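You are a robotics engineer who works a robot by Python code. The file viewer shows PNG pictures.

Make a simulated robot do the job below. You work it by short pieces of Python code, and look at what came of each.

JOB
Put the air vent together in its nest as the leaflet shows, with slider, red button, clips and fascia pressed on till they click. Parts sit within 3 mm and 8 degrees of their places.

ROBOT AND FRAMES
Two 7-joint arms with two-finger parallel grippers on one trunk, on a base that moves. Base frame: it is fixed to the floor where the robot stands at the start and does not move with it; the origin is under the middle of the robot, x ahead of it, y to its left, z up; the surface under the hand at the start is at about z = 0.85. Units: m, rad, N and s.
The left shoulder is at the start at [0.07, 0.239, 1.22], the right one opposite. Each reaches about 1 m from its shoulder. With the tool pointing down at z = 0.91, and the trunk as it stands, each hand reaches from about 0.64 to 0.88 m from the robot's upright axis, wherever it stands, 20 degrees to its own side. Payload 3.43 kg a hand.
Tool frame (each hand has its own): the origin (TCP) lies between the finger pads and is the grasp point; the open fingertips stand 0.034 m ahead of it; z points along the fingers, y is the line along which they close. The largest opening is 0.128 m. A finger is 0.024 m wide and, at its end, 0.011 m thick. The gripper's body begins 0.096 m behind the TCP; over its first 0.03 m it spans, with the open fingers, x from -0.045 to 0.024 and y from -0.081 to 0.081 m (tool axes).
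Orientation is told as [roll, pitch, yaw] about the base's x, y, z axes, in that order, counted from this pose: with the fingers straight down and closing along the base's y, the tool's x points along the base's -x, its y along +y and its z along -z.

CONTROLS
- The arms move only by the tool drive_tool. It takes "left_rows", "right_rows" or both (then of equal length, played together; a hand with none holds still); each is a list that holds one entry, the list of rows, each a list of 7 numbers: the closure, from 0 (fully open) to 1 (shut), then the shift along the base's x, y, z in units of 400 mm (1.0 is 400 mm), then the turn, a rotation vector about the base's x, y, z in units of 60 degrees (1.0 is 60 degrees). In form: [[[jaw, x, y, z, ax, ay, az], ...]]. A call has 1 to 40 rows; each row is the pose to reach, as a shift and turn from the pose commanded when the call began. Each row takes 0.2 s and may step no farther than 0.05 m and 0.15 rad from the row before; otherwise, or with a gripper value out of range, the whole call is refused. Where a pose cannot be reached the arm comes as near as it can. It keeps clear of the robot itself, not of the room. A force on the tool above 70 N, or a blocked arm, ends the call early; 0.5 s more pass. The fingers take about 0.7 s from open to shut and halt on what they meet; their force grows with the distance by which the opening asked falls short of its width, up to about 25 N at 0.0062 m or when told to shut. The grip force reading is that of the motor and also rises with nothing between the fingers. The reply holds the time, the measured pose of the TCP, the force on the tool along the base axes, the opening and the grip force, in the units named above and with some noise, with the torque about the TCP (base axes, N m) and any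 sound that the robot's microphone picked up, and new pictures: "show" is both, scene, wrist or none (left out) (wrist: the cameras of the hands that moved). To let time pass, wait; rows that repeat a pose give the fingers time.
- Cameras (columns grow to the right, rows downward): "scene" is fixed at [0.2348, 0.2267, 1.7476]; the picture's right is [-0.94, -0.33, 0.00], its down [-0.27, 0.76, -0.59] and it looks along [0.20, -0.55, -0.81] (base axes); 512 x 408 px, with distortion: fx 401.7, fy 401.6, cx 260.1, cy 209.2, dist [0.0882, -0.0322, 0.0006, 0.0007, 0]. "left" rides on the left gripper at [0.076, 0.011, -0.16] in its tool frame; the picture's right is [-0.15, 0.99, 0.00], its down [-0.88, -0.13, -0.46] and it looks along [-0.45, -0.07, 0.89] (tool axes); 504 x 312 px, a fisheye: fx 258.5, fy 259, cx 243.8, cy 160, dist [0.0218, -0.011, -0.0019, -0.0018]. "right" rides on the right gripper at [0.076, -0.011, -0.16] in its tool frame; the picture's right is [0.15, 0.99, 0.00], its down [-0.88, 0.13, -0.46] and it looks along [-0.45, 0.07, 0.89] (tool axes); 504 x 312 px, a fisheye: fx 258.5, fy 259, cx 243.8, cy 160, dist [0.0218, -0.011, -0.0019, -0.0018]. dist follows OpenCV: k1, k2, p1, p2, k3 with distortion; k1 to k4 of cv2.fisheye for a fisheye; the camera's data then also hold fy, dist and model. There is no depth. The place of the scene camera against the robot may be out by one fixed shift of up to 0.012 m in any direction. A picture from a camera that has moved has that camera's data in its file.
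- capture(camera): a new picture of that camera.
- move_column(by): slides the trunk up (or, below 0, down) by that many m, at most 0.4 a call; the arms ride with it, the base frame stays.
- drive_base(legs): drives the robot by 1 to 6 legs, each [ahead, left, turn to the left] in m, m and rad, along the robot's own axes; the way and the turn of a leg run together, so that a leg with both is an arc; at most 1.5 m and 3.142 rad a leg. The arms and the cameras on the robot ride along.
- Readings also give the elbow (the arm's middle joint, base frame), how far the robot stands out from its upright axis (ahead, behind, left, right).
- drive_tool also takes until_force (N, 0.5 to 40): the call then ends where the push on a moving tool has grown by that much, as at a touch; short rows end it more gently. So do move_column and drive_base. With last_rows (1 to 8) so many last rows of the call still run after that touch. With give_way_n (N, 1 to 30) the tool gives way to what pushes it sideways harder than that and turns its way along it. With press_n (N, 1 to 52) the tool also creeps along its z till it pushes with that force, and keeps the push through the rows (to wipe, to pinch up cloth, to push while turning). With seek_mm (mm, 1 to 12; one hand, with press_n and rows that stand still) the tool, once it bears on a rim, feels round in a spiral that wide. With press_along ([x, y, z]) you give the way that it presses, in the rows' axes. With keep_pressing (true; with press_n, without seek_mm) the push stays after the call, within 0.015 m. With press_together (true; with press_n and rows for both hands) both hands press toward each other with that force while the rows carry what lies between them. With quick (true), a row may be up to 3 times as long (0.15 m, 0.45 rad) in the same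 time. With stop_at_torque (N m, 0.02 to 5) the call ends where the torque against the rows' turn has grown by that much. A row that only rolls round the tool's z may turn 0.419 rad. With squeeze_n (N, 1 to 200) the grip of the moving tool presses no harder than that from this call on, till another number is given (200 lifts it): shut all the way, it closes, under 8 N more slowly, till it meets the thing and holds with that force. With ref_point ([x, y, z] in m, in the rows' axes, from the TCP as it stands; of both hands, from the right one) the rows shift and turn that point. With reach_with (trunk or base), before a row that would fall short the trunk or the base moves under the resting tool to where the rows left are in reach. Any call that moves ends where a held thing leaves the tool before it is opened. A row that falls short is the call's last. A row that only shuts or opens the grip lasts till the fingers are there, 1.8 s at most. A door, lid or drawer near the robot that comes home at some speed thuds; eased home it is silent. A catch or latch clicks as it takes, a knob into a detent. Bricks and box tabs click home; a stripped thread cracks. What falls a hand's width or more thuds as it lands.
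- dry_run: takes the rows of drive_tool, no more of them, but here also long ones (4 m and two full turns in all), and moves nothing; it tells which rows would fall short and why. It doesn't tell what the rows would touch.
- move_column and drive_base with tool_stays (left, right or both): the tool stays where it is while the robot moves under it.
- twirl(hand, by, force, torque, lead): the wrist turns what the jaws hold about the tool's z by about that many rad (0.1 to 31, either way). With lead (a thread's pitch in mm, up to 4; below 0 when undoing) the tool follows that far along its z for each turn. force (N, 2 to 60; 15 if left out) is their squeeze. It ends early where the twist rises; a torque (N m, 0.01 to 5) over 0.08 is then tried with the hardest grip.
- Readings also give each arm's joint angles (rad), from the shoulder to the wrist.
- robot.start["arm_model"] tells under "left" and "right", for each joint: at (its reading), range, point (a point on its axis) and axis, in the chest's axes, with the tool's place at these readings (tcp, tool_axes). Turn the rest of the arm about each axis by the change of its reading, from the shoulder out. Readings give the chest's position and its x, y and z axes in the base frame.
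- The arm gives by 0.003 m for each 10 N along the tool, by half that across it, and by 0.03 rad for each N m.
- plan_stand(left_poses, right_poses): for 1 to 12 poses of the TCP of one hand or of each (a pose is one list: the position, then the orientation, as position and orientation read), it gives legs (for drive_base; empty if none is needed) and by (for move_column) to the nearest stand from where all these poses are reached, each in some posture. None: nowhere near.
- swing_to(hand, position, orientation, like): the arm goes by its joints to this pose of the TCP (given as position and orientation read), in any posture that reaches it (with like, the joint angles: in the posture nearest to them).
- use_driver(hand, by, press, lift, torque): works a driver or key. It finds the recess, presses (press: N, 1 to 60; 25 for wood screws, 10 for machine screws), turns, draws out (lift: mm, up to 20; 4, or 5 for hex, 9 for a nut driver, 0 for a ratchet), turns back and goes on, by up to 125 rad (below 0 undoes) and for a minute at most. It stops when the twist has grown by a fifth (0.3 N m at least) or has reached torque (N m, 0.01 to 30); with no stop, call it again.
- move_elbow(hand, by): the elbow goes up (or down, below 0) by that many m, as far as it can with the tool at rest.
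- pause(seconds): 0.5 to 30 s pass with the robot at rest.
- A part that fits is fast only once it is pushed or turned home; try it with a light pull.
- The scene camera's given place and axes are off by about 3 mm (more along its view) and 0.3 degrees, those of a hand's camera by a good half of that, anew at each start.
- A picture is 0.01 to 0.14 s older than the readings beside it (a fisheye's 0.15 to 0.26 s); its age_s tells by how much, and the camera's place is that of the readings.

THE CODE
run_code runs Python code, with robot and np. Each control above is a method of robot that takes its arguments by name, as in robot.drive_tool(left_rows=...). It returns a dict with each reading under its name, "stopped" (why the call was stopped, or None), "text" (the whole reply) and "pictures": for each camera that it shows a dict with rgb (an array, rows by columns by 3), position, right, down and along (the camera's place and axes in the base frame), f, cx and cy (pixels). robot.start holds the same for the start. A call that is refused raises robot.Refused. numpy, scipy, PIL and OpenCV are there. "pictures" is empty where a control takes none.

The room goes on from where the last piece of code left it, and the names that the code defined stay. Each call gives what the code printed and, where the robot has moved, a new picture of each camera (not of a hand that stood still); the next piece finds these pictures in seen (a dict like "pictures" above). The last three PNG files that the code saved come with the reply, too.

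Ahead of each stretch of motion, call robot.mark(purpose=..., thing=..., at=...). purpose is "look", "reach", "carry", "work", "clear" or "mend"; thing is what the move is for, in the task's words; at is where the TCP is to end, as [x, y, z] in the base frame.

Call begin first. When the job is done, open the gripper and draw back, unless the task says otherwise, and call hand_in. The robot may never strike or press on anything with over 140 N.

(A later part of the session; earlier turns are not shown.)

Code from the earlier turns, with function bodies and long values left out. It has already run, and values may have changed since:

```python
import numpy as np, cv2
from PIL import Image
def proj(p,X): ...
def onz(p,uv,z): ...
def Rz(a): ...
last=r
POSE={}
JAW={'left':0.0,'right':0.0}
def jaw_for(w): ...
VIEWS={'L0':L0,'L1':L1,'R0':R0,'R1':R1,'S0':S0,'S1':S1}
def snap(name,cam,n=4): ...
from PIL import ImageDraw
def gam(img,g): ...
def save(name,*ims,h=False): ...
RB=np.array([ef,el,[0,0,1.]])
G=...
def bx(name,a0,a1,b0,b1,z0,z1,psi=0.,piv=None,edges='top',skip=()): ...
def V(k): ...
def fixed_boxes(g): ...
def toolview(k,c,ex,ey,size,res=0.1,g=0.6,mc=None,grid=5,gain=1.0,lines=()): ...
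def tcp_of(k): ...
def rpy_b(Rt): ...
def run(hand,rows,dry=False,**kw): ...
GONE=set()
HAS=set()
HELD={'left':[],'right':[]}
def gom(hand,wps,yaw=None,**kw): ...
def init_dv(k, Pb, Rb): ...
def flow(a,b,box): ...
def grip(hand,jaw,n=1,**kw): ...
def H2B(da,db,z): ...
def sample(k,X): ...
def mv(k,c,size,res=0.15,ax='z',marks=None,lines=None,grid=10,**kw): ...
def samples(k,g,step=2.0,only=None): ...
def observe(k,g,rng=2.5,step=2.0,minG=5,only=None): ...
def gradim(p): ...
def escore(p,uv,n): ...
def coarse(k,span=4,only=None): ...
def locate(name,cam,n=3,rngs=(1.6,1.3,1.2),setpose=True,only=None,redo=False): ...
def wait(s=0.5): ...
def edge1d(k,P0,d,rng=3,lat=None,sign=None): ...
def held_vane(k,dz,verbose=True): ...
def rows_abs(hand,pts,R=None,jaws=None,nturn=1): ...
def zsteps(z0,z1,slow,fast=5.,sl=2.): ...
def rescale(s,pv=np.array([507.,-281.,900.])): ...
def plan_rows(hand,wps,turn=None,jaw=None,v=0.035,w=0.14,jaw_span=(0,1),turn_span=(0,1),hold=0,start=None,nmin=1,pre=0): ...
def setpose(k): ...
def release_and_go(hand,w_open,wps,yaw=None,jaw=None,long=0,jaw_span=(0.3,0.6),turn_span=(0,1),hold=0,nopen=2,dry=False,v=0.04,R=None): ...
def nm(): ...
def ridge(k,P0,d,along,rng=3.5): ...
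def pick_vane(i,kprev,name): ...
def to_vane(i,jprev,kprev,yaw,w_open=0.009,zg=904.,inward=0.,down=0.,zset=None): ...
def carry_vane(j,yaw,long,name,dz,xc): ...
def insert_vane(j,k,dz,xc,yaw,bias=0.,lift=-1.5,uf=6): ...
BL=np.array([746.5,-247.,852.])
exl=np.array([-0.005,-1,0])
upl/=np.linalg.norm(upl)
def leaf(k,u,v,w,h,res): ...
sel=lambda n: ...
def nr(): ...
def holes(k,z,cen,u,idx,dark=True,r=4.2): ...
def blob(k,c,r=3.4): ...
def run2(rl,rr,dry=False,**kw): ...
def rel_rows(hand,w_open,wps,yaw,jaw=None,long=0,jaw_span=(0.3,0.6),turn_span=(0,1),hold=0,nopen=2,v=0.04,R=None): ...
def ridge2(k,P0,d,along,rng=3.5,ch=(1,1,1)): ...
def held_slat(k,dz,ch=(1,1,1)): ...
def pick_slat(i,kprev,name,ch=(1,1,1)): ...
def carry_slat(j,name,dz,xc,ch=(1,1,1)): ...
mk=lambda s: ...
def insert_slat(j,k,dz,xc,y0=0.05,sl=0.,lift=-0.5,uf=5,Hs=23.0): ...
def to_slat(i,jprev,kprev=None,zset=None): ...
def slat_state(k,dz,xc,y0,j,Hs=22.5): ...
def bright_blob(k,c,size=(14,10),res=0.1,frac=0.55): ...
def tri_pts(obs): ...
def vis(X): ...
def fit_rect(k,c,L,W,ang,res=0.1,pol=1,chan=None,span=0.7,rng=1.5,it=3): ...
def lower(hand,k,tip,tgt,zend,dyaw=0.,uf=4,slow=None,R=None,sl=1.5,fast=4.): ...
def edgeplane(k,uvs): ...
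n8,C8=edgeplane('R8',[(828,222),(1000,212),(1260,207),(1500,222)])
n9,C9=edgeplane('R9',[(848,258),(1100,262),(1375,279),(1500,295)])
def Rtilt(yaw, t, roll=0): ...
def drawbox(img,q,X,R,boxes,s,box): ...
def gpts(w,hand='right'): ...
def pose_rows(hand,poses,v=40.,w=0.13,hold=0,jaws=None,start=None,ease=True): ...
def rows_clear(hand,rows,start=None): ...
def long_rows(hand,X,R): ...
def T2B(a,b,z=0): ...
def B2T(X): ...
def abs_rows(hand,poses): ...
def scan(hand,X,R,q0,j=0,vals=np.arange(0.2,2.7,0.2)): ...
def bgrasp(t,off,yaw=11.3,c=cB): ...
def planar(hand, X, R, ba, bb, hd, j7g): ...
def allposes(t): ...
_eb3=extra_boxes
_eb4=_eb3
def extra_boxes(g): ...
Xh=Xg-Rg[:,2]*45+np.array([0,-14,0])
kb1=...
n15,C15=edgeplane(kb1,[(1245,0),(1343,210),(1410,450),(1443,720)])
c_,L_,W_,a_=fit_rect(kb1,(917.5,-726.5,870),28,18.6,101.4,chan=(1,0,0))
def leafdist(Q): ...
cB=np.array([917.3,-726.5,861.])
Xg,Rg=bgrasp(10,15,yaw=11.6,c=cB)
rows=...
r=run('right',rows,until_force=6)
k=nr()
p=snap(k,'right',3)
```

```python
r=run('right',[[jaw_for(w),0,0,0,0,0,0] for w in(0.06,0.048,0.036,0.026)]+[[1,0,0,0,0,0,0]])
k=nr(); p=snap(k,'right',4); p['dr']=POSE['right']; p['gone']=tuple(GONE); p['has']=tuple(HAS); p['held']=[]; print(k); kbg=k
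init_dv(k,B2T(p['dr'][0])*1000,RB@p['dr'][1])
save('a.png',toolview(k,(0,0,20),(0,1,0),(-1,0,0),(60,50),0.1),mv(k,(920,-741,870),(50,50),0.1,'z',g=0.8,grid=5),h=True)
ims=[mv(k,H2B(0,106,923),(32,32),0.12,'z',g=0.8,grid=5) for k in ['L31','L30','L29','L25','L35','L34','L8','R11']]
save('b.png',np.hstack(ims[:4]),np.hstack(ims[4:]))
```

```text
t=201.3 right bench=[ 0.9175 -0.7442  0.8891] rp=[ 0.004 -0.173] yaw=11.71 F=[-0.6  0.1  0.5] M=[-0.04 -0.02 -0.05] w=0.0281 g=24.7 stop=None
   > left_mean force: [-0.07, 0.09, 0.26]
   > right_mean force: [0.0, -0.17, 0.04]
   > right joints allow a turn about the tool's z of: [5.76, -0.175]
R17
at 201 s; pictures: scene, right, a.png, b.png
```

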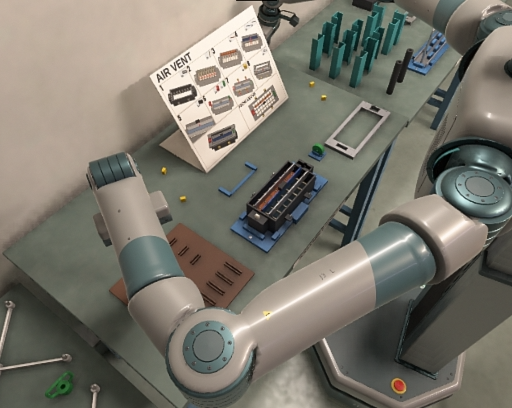

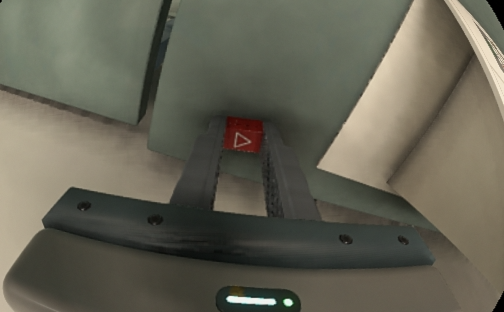

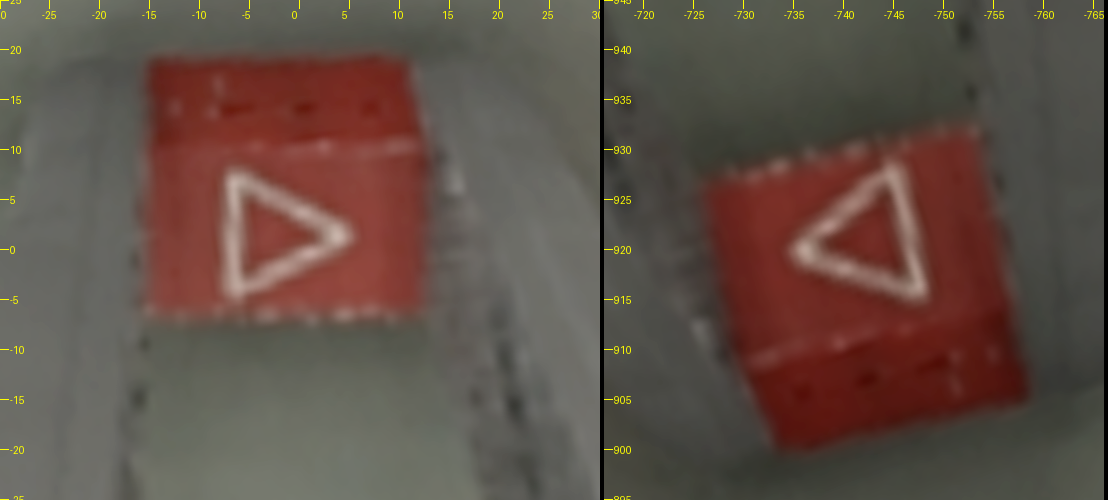

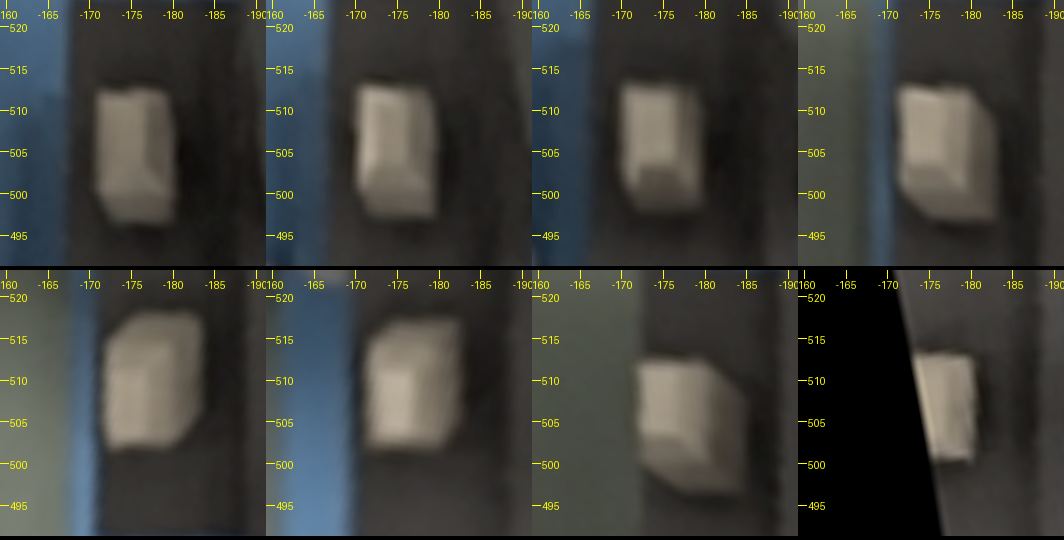

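```python
X,Rt=tcp_of(kbg)
c_,L_,W_,a_=fit_rect(kbg,(920.8,-741.4,869.5),28,18.6,101.6,chan=(1,-0.5,-0.5),rng=1.0); print(c_,L_,W_,a_)
btop=Rt.T@(np.array([921.0,-741.4,869.5])-X); bbot=Rt.T@(np.array([921.0,-741.4,852.3])-X); print(btop,bbot)
HELD['right']=[]
Rp=Rtilt(-90+G['hpsi'],10); peg=np.array([507.3,-174.6,923.5])
Xp=peg+np.array([0,0,7])-Rp@bbot; print(Xp)
rows=pose_rows('right',[(X-Rg[:,2]*30+np.array([0,-10,0]),Rg),((850,-768,975),Rtilt(8,10)),((690,-630,1005),Rtilt(-25,10)),((560,-360,1015),Rtilt(-68,10)),(Xp+np.array([0,-8,22]),Rp),(Xp,Rp)],v=44,hold=3)
print(rows_clear('right',rows).T); r=run('right',rows,dry=True)
if 'short' not in r['text']:
    robot.mark(purpose='carry',thing='red button',at=[float(x) for x in T2B(*(Xp-[0,0,18]))/1000])
    r=run('right',rows)
    k=nr(); locate(k,'right'); kh=k
    Image.fromarray(gam(VIEWS[k]['rgb'],0.7).astype(np.uint8)).resize((1512,936),Image.LANCZOS).save('a.png')
    save('b.png',toolview(kbg,(0,0,20),(0,1,0),(-1,0,0),(50,60),0.1),toolview(k,(0,0,20),(0,1,0),(-1,0,0),(50,60),0.1),h=True)
```

```text
[ 919.88877914 -741.35109945  869.5       ] 28.087107558918504 20.525466311393394 101.75617066494988
[-2.07385327 -0.33965953 21.25020088] [ 0.91289538 -0.33965953 38.18889423]
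[ 507.66713344 -168.86928855  968.26724173]
[[ 22.  27.  35.  52.  48.  37.  56.  80. 102. 122. 140. 156. 172. 187.
  200. 213. 225. 235. 242. 245. 240. 238. 238. 238. 238.]
 [879. 914. 938. 950. 957. 962. 966. 969. 972. 974. 976. 977. 978. 979.
  979. 979. 976. 972. 964. 953. 937. 933. 933. 933. 933.]
 [944. 921. 885. 844. 809. 781. 754. 729. 710. 693. 678. 664. 651. 638.
  625. 613. 600. 588. 577. 574. 574. 574. 574. 574. 574.]]
25 rows; every row is in reach
t=207.1 right bench=[ 0.5109 -0.1702  0.97  ] rp=[ 0.    -0.172] yaw=-90.10 F=[-0.9 -0.4  0.5] M=[-0.   -0.02 -0.01] w=0.0281 g=24.5 stop=None
   > left_mean force: [-0.09, -0.03, 0.03]
   > right_mean force: [0.09, -0.08, -0.03]
   > right joints allow a turn about the tool's z of: [2.618, -3.316]
R18 TCP [ 508.72 -168.23  968.75] rpy [ -0.19 -10.03 -90.09] | reckoned [ 507.67 -168.87  968.27] [  0.   -10.   -90.27] n 434 / 507 med 0.29
at 207 s; pictures: scene, right, a.png, b.png
```

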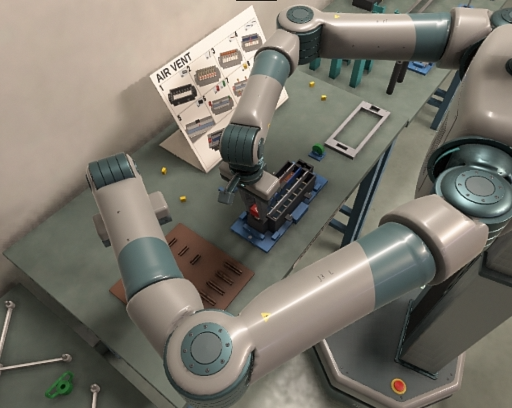

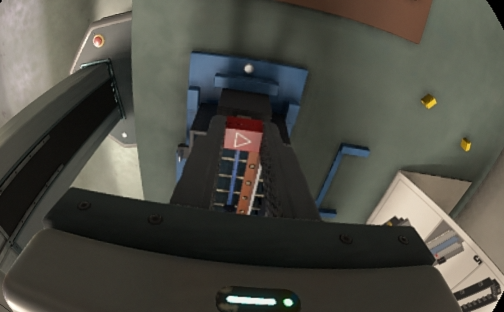

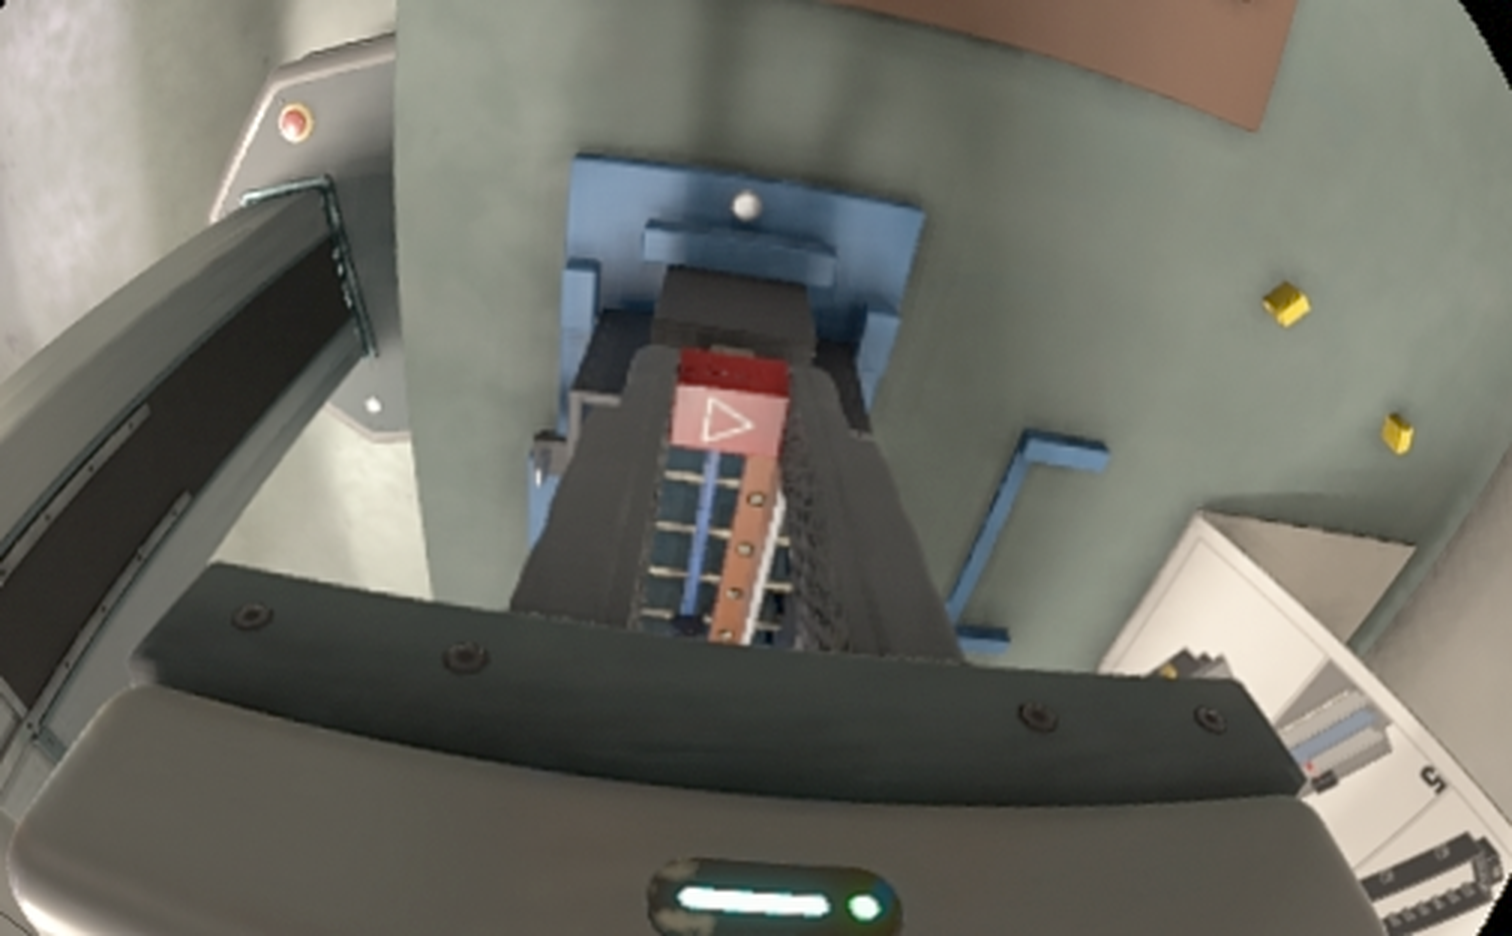

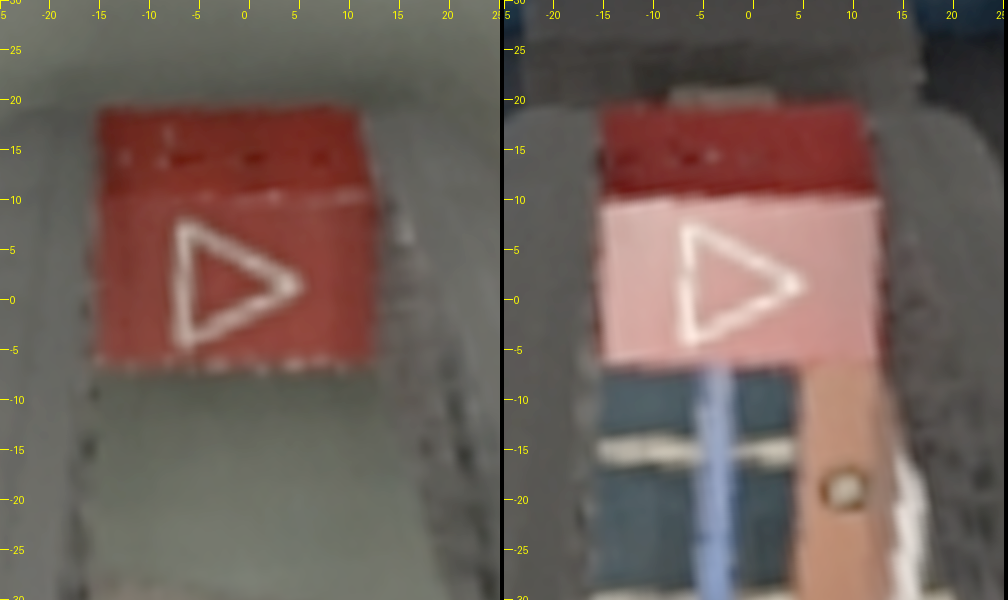

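```python
X,Rt=tcp_of(kh); bb=X+Rt@bbot; print(bb)
a=mv(kh,(507.3,-172,912.2),(50,50),0.08,'z',g=0.6,grid=5,marks=[(507.3+s*6,-170.5,912.2) for s in(1,-1)])
b=mv(kh,(507.3,-170,bb[2]),(50,50),0.08,'z',g=0.6,grid=5,marks=[bb+np.array([s*14,9,0]) for s in(1,-1)]+[bb+np.array([s*14,t_*9,17.2]) for s in(1,-1) for t_ in(1,-1)])
save('a.png',a,b,h=True)
```

```text
[ 508.24478624 -173.9850863   930.98261053]
at 207 s; pictures: a.png
```

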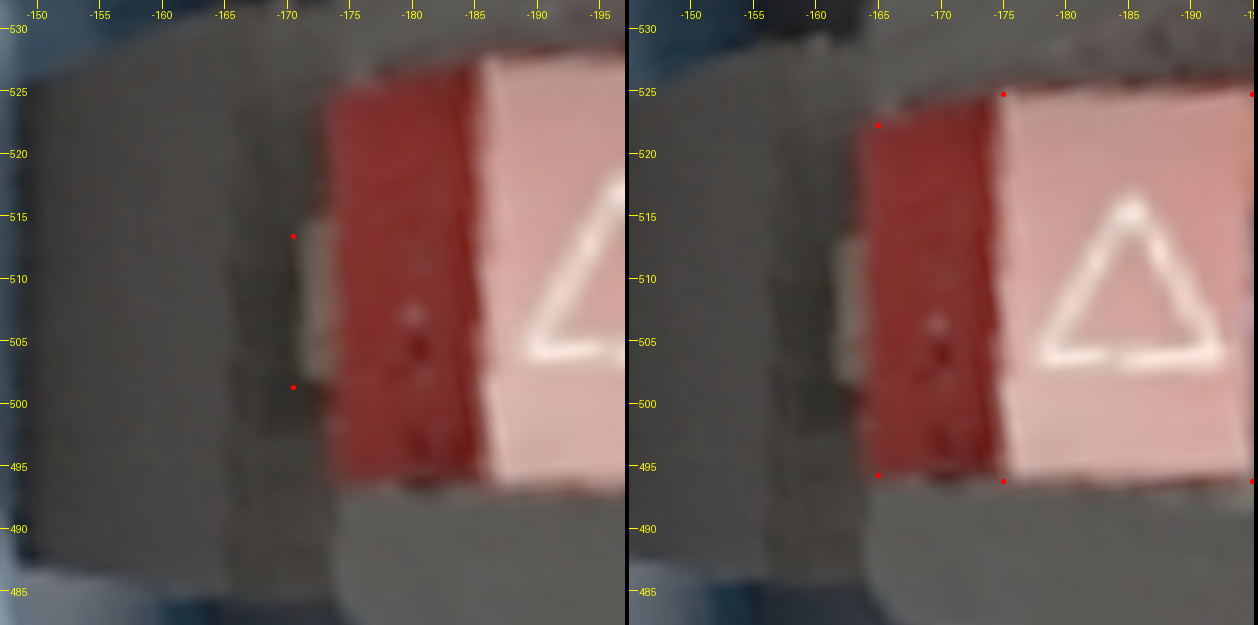

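```python
dzr=tcp_of(kh)[0][2]-B2T(np.array(last['right_position']))[2]*1000; print(dzr)
robot.mark(purpose='work',thing='red button',at=[float(x) for x in T2B(508.3,-169.3,950)/1000])
r,xy,off=lower('right',kh,bbot,(507.85,-175.1),909.5,dyaw=-0.15,uf=5,slow=926,sl=2.)
print('bottom z',B2T(np.array(r['right_position']))[2]*1000+dzr+off[2])
```

```text
-1.2549219508304077
shift [-0.38 -1.12] tip now [ 508.24 -173.99  930.98]
t=209.7 right bench=[ 0.5101 -0.1701  0.9523] rp=[ 0.001 -0.169] yaw=-90.67 F=[0.4 1.5 1.2] M=[ 0.08 -0.04 -0.01] w=0.0281 g=25.0 stop=stopped in row 10 (right hand): the force on the tool changed by as much as was asked; the commanded pose now lies on the row's line, as far along as the tool got
   > right joints allow a turn about the tool's z of: [2.618, -3.316]
   > stopped in row 10 (right hand): the force on the tool changed by as much as was asked; the commanded pose now lies on the row's line, as far along as the tool got
bottom z 913.2826105274468
at 210 s; pictures: scene, right
```

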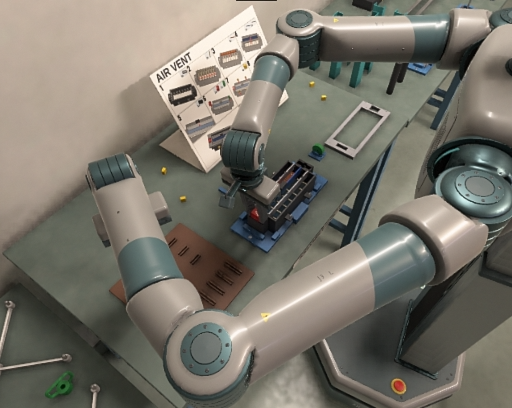

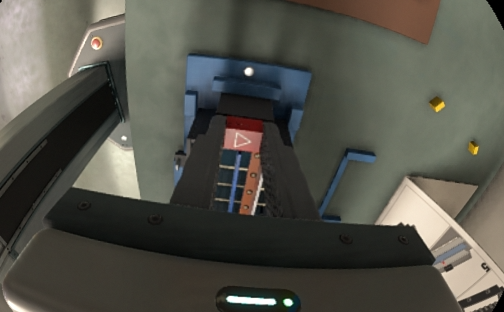

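```python
r=run('right',[[1,0,0,0,0,0,0]]*5,press_n=16,press_along=[0,0,-1])
print('bottom z',B2T(np.array(r['right_position']))[2]*1000+dzr+off[2])
k=nr(); locate(k,'right'); X,Rt=tcp_of(k); print(X+Rt@bbot)
save('b.png',toolview(kh,(0,0,20),(0,1,0),(-1,0,0),(50,60),0.1),toolview(k,(0,0,20),(0,1,0),(-1,0,0),(50,60),0.1),h=True)
```

```text
t=210.8 right bench=[ 0.509 -0.17   0.951] rp=[ 0.004 -0.169] yaw=-90.62 F=[ 1.4  2.6 16.7] M=[ 0.04 -0.08 -0.02] w=0.0281 g=24.7 stop=None
   > left_mean force: [-0.19, -0.22, -0.23]
   > right_mean force: [1.91, 1.95, 12.32]
   > right joints allow a turn about the tool's z of: [2.618, -3.316]
   > heard: snap
bottom z 911.9826105274467
R19 TCP [ 508.12 -169.98  951.13] rpy [ 9.000e-02 -9.840e+00 -9.063e+01] | reckoned [ 509.   -170.05  951.  ] [-6.000e-02 -1.001e+01 -9.029e+01] n 381 / 439 med 0.27
[ 507.77553653 -175.6035541   913.3434926 ]
at 211 s; pictures: scene, b.png
```

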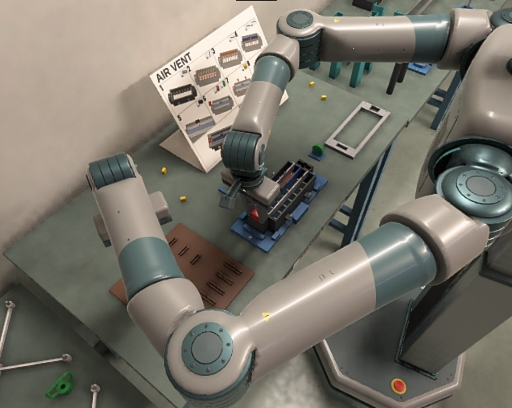

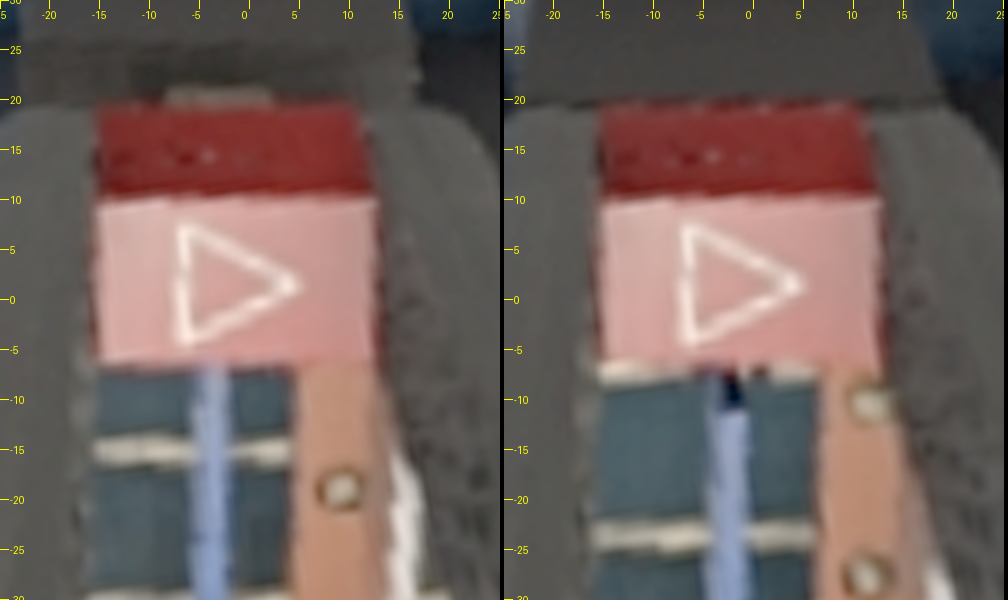

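```python
k0=k
r=run('right',[[1,0,0,d/400,0,0,0] for d in(1,2,2,2,2)],until_force=5)
k=nr(); locate(k,'right',setpose=False); X,Rt=tcp_of(k); print(X+Rt@bbot)
save('b.png',toolview(k0,(10,0,45),(0,1,0),(-1,0,0),(80,80),0.15),toolview(k,(10,0,45),(0,1,0),(-1,0,0),(80,80),0.15),h=True)
```

```text
t=212.0 right bench=[ 0.509 -0.17   0.951] rp=[ 0.004 -0.167] yaw=-90.50 F=[-0.9  2.3 12.3] M=[ 0.06 -0.08  0.02] w=0.0281 g=24.6 stop=None
   > left_mean force: [-0.4, 0.06, -0.22]
   > right_mean force: [0.54, 3.1, 12.31]
   > right joints allow a turn about the tool's z of: [2.618, -3.316]
R20 TCP [ 508.19 -170.03  951.05] rpy [ 4.000e-02 -9.810e+00 -9.062e+01] | reckoned [ 508.12 -169.98  953.13] [ 2.000e-02 -9.930e+00 -9.055e+01] n 386 / 439 med 0.28
[ 507.8205755  -175.63323578  913.26559108]
at 212 s; pictures: scene, b.png
```

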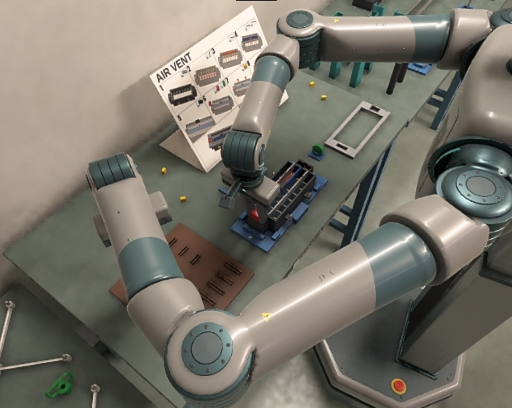

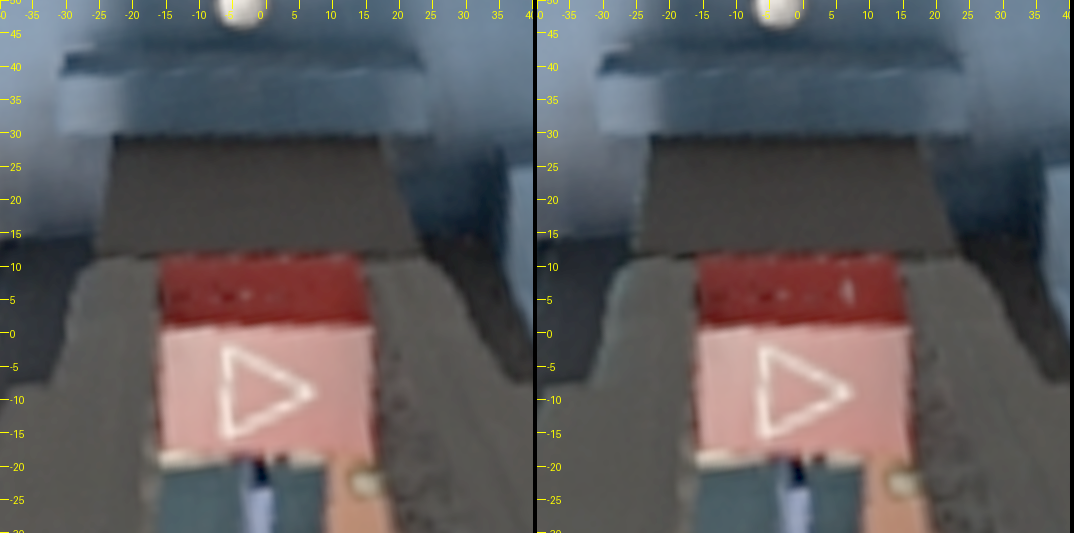

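```python
r=run('right',[[1,0,0,d/400,0,0,0] for d in(2.5,4.5,6,6,6,6)])
k=nr(); locate(k,'right',setpose=True); X,Rt=tcp_of(k); print(X+Rt@bbot)
save('b.png',toolview(k0,(10,0,45),(0,1,0),(-1,0,0),(80,80),0.15),toolview(k,(10,0,45),(0,1,0),(-1,0,0),(80,80),0.15),h=True)
```

```text
t=213.3 right bench=[ 0.5103 -0.1703  0.953 ] rp=[ 0.003 -0.161] yaw=-90.56 F=[ 1.   4.7 -2.2] M=[ 0.3  -0.1   0.05] w=0.0281 g=24.5 stop=None
   > left_mean force: [0.23, -0.05, 0.06]
   > right_mean force: [2.25, 4.59, -1.74]
   > right joints allow a turn about the tool's z of: [2.618, -3.316]
R21 TCP [ 508.1  -171.06  951.28] rpy [  0.19  -9.29 -90.56] | reckoned [ 510.33 -170.27  953.  ] [  0.17  -9.22 -90.56] n 374 / 447 med 0.3
[ 507.84109671 -176.32026112  913.43866593]
at 213 s; pictures: scene, b.png
```

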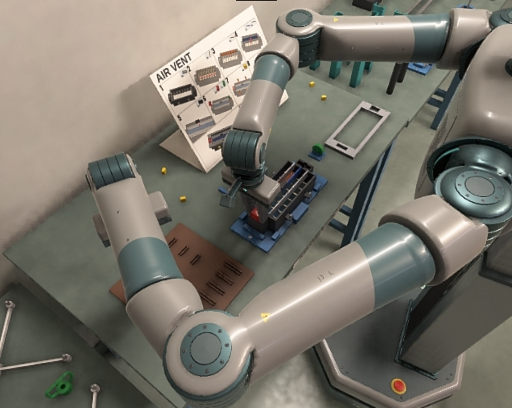

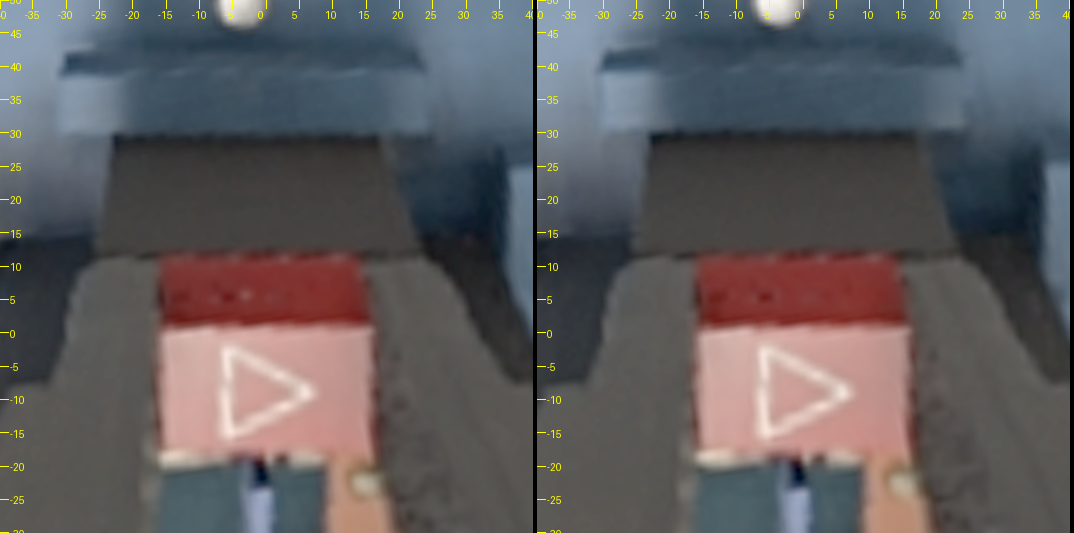

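```python
def crop(k,X,half,s,g=0.7):
    q=V(k); uv=np.ravel(proj(q,T2B(*X)/1000)); d=np.linalg.norm(B2T(q['position'])*1000-X); h=half/d*q['f']
    M=np.array([[2*h/s,0,uv[0]-h],[0,2*h/s,uv[1]-h]],np.float32)
    im=cv2.warpAffine(q['rgb'],M,(s,s),flags=cv2.INTER_CUBIC|cv2.WARP_INVERSE_MAP); I=Image.fromarray(gam(im,g).astype(np.uint8)); ImageDraw.Draw(I).text((3,3),k,fill=(255,255,0)); return np.array(I)
Xw=np.array([525.75,-500.3,874])
ks=['L20','L16','L19','L12','L11','R2','R3','R8','R14','L1']
ims=[crop(k,Xw,34,300) for k in ks]; save('a.png',np.hstack(ims[:5]),np.hstack(ims[5:]))
ks=['L20','L19','L16','L12','L11','L39','L52','L53','R14','L2']
ims=[mv(k,H2B(0,-104,920),(36,56),0.13,'z',g=0.5,grid=5) for k in ks]; save('b.png',np.hstack(ims[:5]),np.hstack(ims[5:]))
```

```text
at 213 s; pictures: a.png, b.png
```

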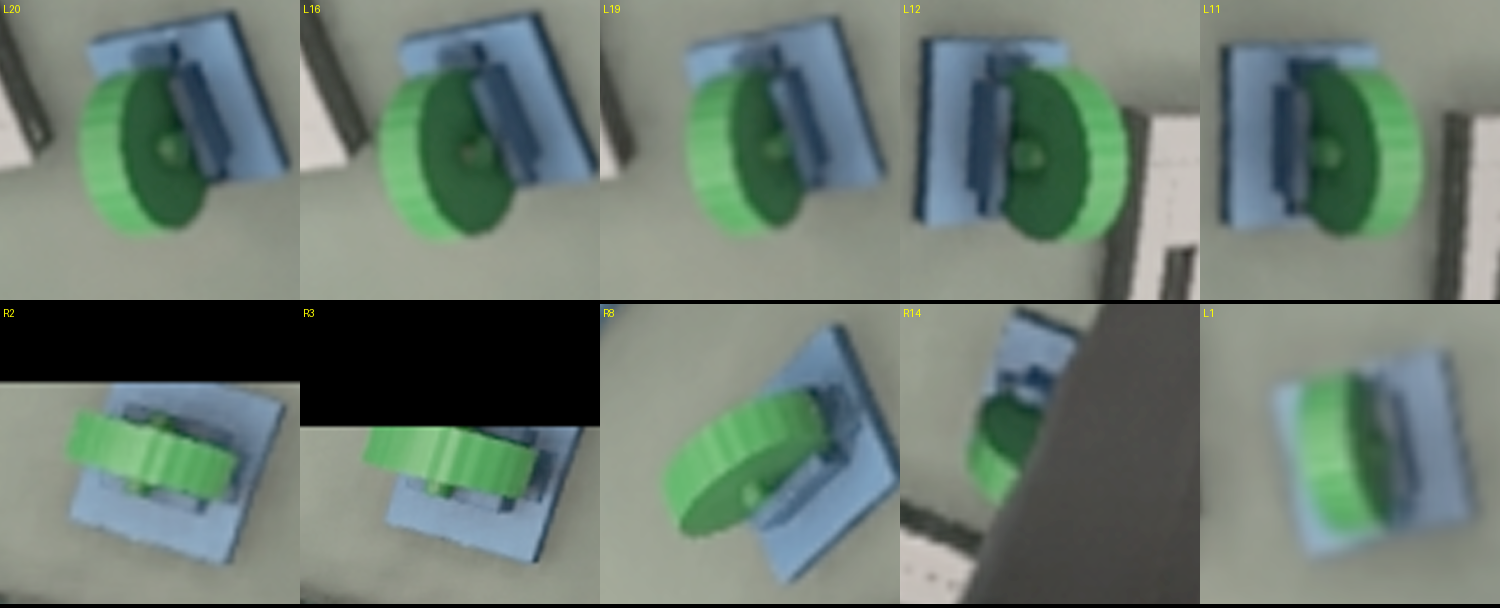

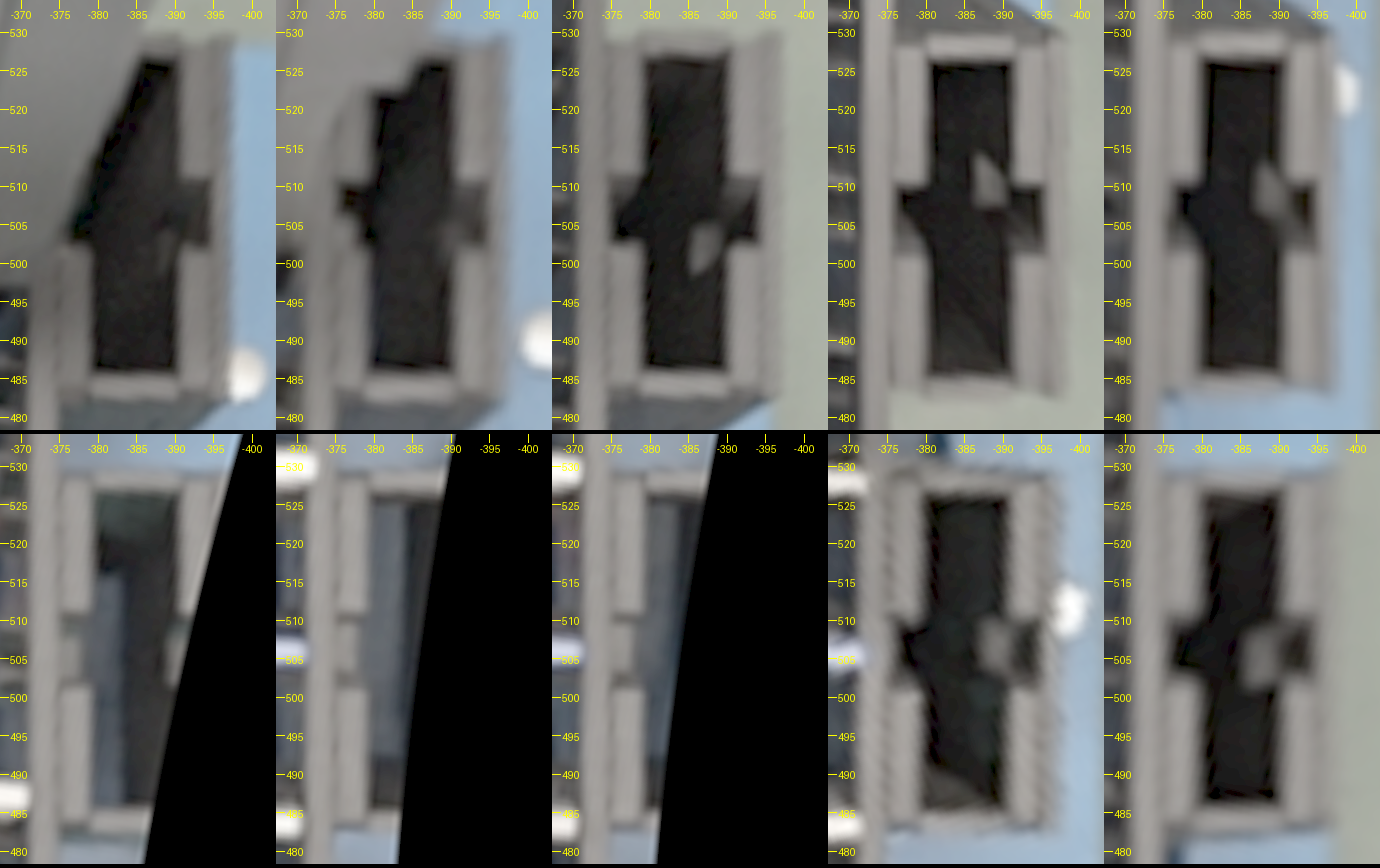

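```python
ims=[mv(k,(525.75,-495.8,874),(56,56),0.16,'b',g=0.7,grid=5) for k in ['L20','L16','L12','L11']]
ims2=[mv(k,(525.75,-500.3,884),(56,56),0.16,'z',g=0.7,grid=5) for k in ['R2','R3','R8','L20']]
save('a.png',np.hstack(ims),np.hstack(ims2))
ims=[mv(k,(506.2,-390.3,912),(50,30),0.1,'b',g=0.45,grid=5) for k in ['L2','L12','L16','R14']]
save('b.png',np.hstack(ims[:2]),np.hstack(ims[2:]))
```

```text
at 213 s; pictures: a.png, b.png
```

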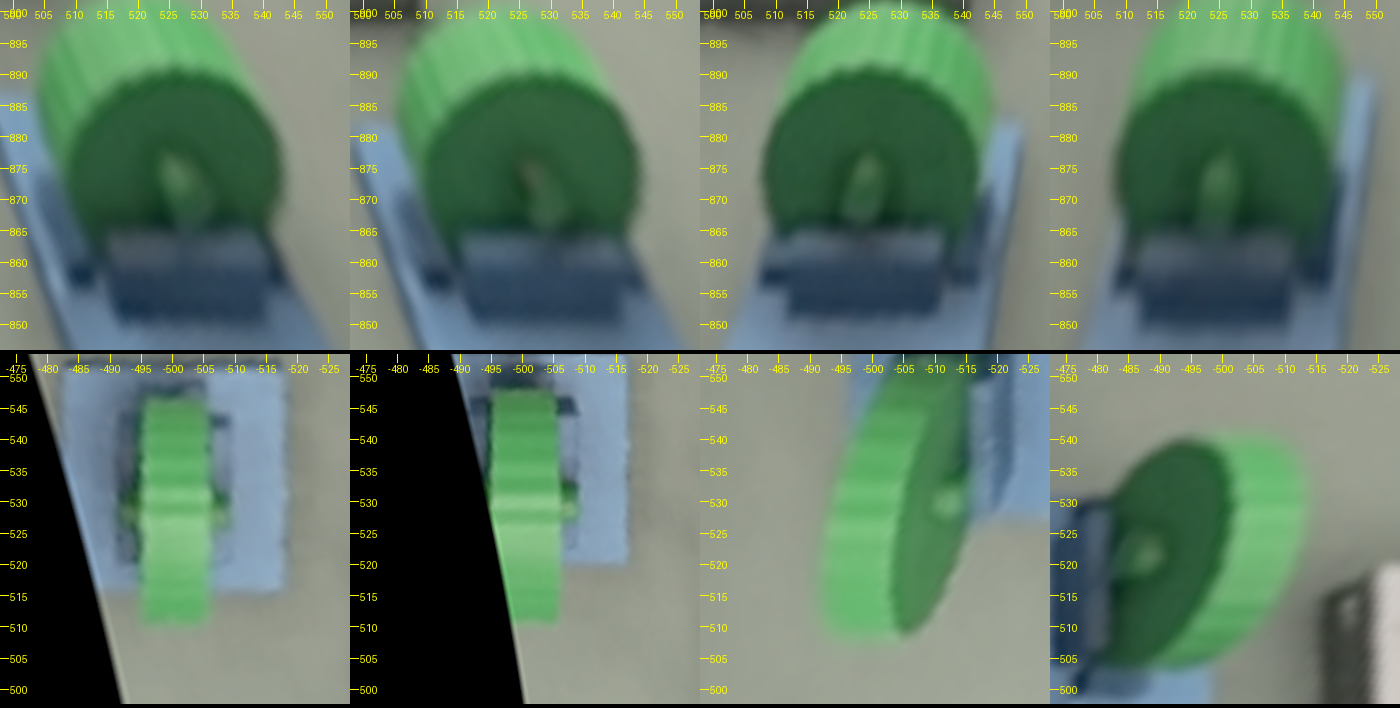

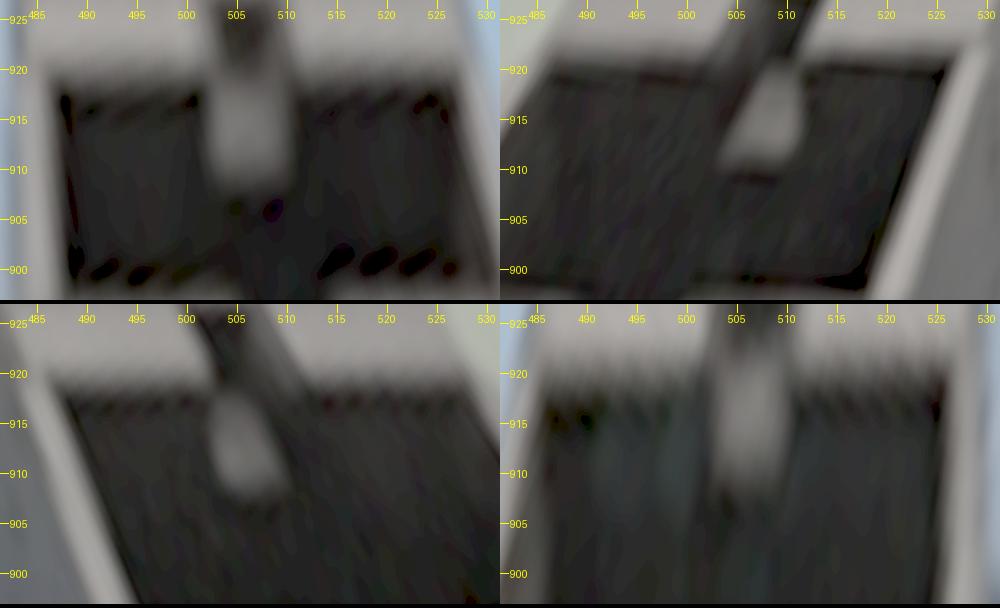

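```python
X=B2T(POSE['right'][0])*1000; Rc=RB@POSE['right'][1]
j0=jaw_for(0.038); old=JAW['right']
pre=[[1,0,0,-1.2/400,0,0,0],[j0,0,0,-1.2/400,0,0,0],[j0,0,0,-1.2/400,0,0,0]]
JAW['right']=j0
Xw=np.array([525.9,-500.4,917.])
rr=pre+pose_rows('right',[(X+np.array([0,4,24]),Rc),((510,-205,998),Rtilt(-80,7)),((522,-440,985),Rtilt(-15,1)),((Xw[0],Xw[1],945),Rtilt(0,0)),(Xw+[0,0,0],Rtilt(0,0))],v=40,jaws=[j0,j0,jaw_for(0.03),jaw_for(0.026),jaw_for(0.026)],hold=2)
JAW['right']=old
rl=pose_rows('left',[((690,-50,985),Rtilt(146,0)),((731,-132,925),Rtilt(142.7,0))],v=30,hold=2)
rl=[[JAW['left'],0,0,0,0,0,0]]*(len(rr)-len(rl))+rl
r=run2(rl,rr,dry=True)
if 'short' not in r['text']:
    robot.mark(purpose='reach',thing='green wheel',at=[float(x) for x in T2B(*Xw)/1000])
    r=run2(rl,rr); HAS.add('button')
    kw_=nr(); locate(kw_,'right')
    kA=nm(); p=snap(kA,'left',5); p['dr']=POSE['left']; p['gone']=tuple(GONE); p['has']=tuple(HAS); p['held']=[]; init_dv(kA,B2T(p['dr'][0])*1000,RB@p['dr'][1]); print(kA)
    save('a.png',toolview(kw_,(0,0,30),(0,1,0),(-1,0,0),(60,60),0.1),toolview(kA,(0,0,60),(0,1,0),(-1,0,0),(60,60),0.1,g=0.9),h=True)
```

```text
21 rows; every row is in reach
t=218.9 left bench=[ 0.7306 -0.1338  0.9241] rp=[-0.004 -0.004] yaw=142.98 F=[ 0.6 -0.3  0.1] M=[-0.01  0.04  0.03] w=0.0298 g=0.1 stop=None
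   > left_mean force: [-0.26, -0.05, -0.16]
   > right_mean force: [0.02, 0.06, -0.37]
   > left joints allow a turn about the tool's z of: [2.967, -2.967]
   > right joints allow a turn about the tool's z of: [4.363, -1.745]
t=218.9 right bench=[ 0.5281 -0.5011  0.9185] rp=[-0.004 -0.006] yaw=0.37 F=[ 0.2 -0.1  0.1] M=[0.02 0.02 0.04] w=0.0258 g=0.1 stop=None
   > left_mean force: [-0.26, -0.05, -0.16]
   > right_mean force: [0.02, 0.06, -0.37]
   > left joints allow a turn about the tool's z of: [2.967, -2.967]
   > right joints allow a turn about the tool's z of: [4.363, -1.745]
R22 TCP [ 525.44 -498.85  919.19] rpy [-0.25 -0.66  0.41] | reckoned [ 525.9 -500.4  917. ] [-0.  0. -0.] n 1535 / 1568 med 0.19
L55
at 219 s; pictures: scene, right, left, a.png
```

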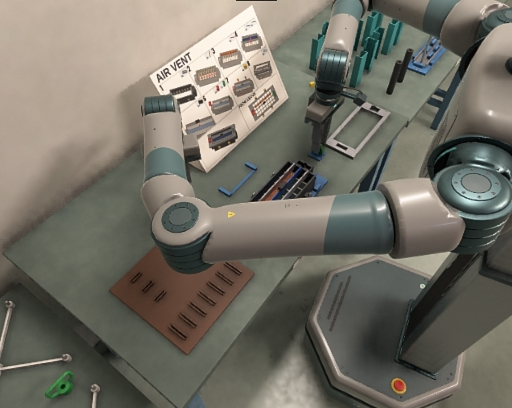

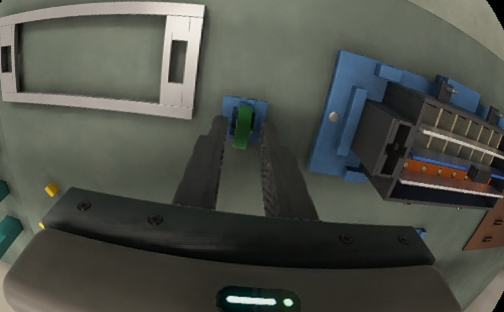

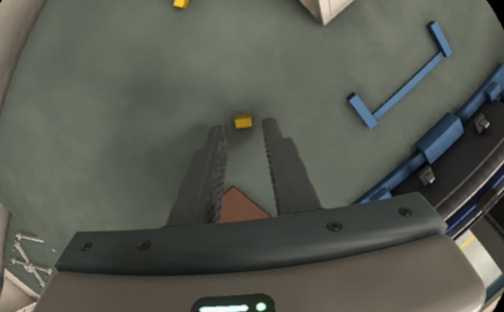

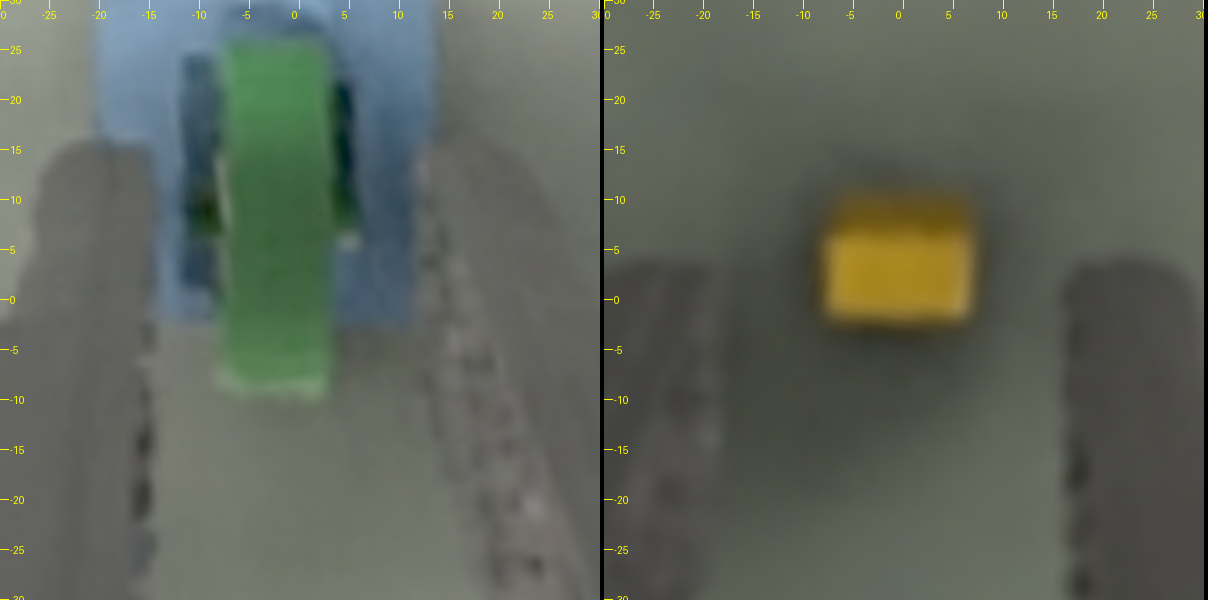

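```python
d=T2B(0.1,-1.2,-2.4)/400
r=run('right',[[jaw_for(0.02),*map(float,d),0,0,0],[jaw_for(0.015),*map(float,d),0,0,0],[1,*map(float,d),0,0,0]])
kwg=nr(); locate(kwg,'right'); X,Rt=tcp_of(kwg); wc=Rt.T@(np.array([525.9,-500.4,873.5])-X); print('wheel centre in tool',wc)
if 0.006<r['right_width']<0.013:
    wc[1]=0
    HELD['right']=[]
    pk=np.array([506.2,-385.1,920.2]); Rw=Rtilt(G['hpsi'],0)
    Xp=pk+np.array([0,0,17.3+4])-Rw@wc; print(Xp)
    rows=pose_rows('right',[(X+[0,0,22],Rw),((521,-475,985),Rw),((508,-405,998),Rw),(Xp,Rw)],v=32,hold=3)
    robot.mark(purpose='carry',thing='green wheel',at=[float(x) for x in T2B(Xp[0],Xp[1],961.5)/1000])
    r=run('right',rows)
    kh=nr(); locate(kh,'right')
    Image.fromarray(gam(VIEWS[kh]['rgb'],0.7).astype(np.uint8)).resize((1512,936),Image.LANCZOS).save('a.png')
    save('b.png',toolview(kwg,(0,0,43),(0,1,0),(-1,0,0),(50,70),0.1),toolview(kh,(0,0,43),(0,1,0),(-1,0,0),(50,70),0.1),h=True)
```

```text
t=219.9 right bench=[ 0.5288 -0.5031  0.9159] rp=[-0.004 -0.006] yaw=-0.09 F=[-0.   0.7 -0.1] M=[ 0.02  0.03 -0.02] w=0.0097 g=24.7 stop=None
   > left_mean force: [-0.46, -0.17, 0.14]
   > right_mean force: [0.39, 0.35, 0.15]
   > right joints allow a turn about the tool's z of: [4.363, -1.745]
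R23 TCP [ 525.76 -499.94  916.93] rpy [-0.26 -0.55 -0.11] | reckoned [ 525.54 -500.05  916.79] [-0.12 -0.33  0.33] n 1535 / 1568 med 0.2
wheel centre in tool [ 0.27608659 -0.26863176 43.43557342]
[ 506.47608342 -385.1013234   984.93557342]
t=222.0 right bench=[ 0.5092 -0.3869  0.9847] rp=[0.002 0.001] yaw=-0.26 F=[-0.4  0.8 -0.3] M=[ 0.02 -0.03 -0.02] w=0.0097 g=25.2 stop=None
   > left_mean force: [0.19, -0.32, 0.13]
   > right_mean force: [-0.04, 0.03, -0.16]
   > right joints allow a turn about the tool's z of: [4.014, -1.92]
R24 TCP [ 506.04 -385.9   984.99] rpy [ 0.04 -0.22 -0.16] | reckoned [ 506.48 -385.1   984.94] [-0.    0.   -0.27] n 1663 / 1709 med 0.21
at 222 s; pictures: scene, right, a.png, b.png
```

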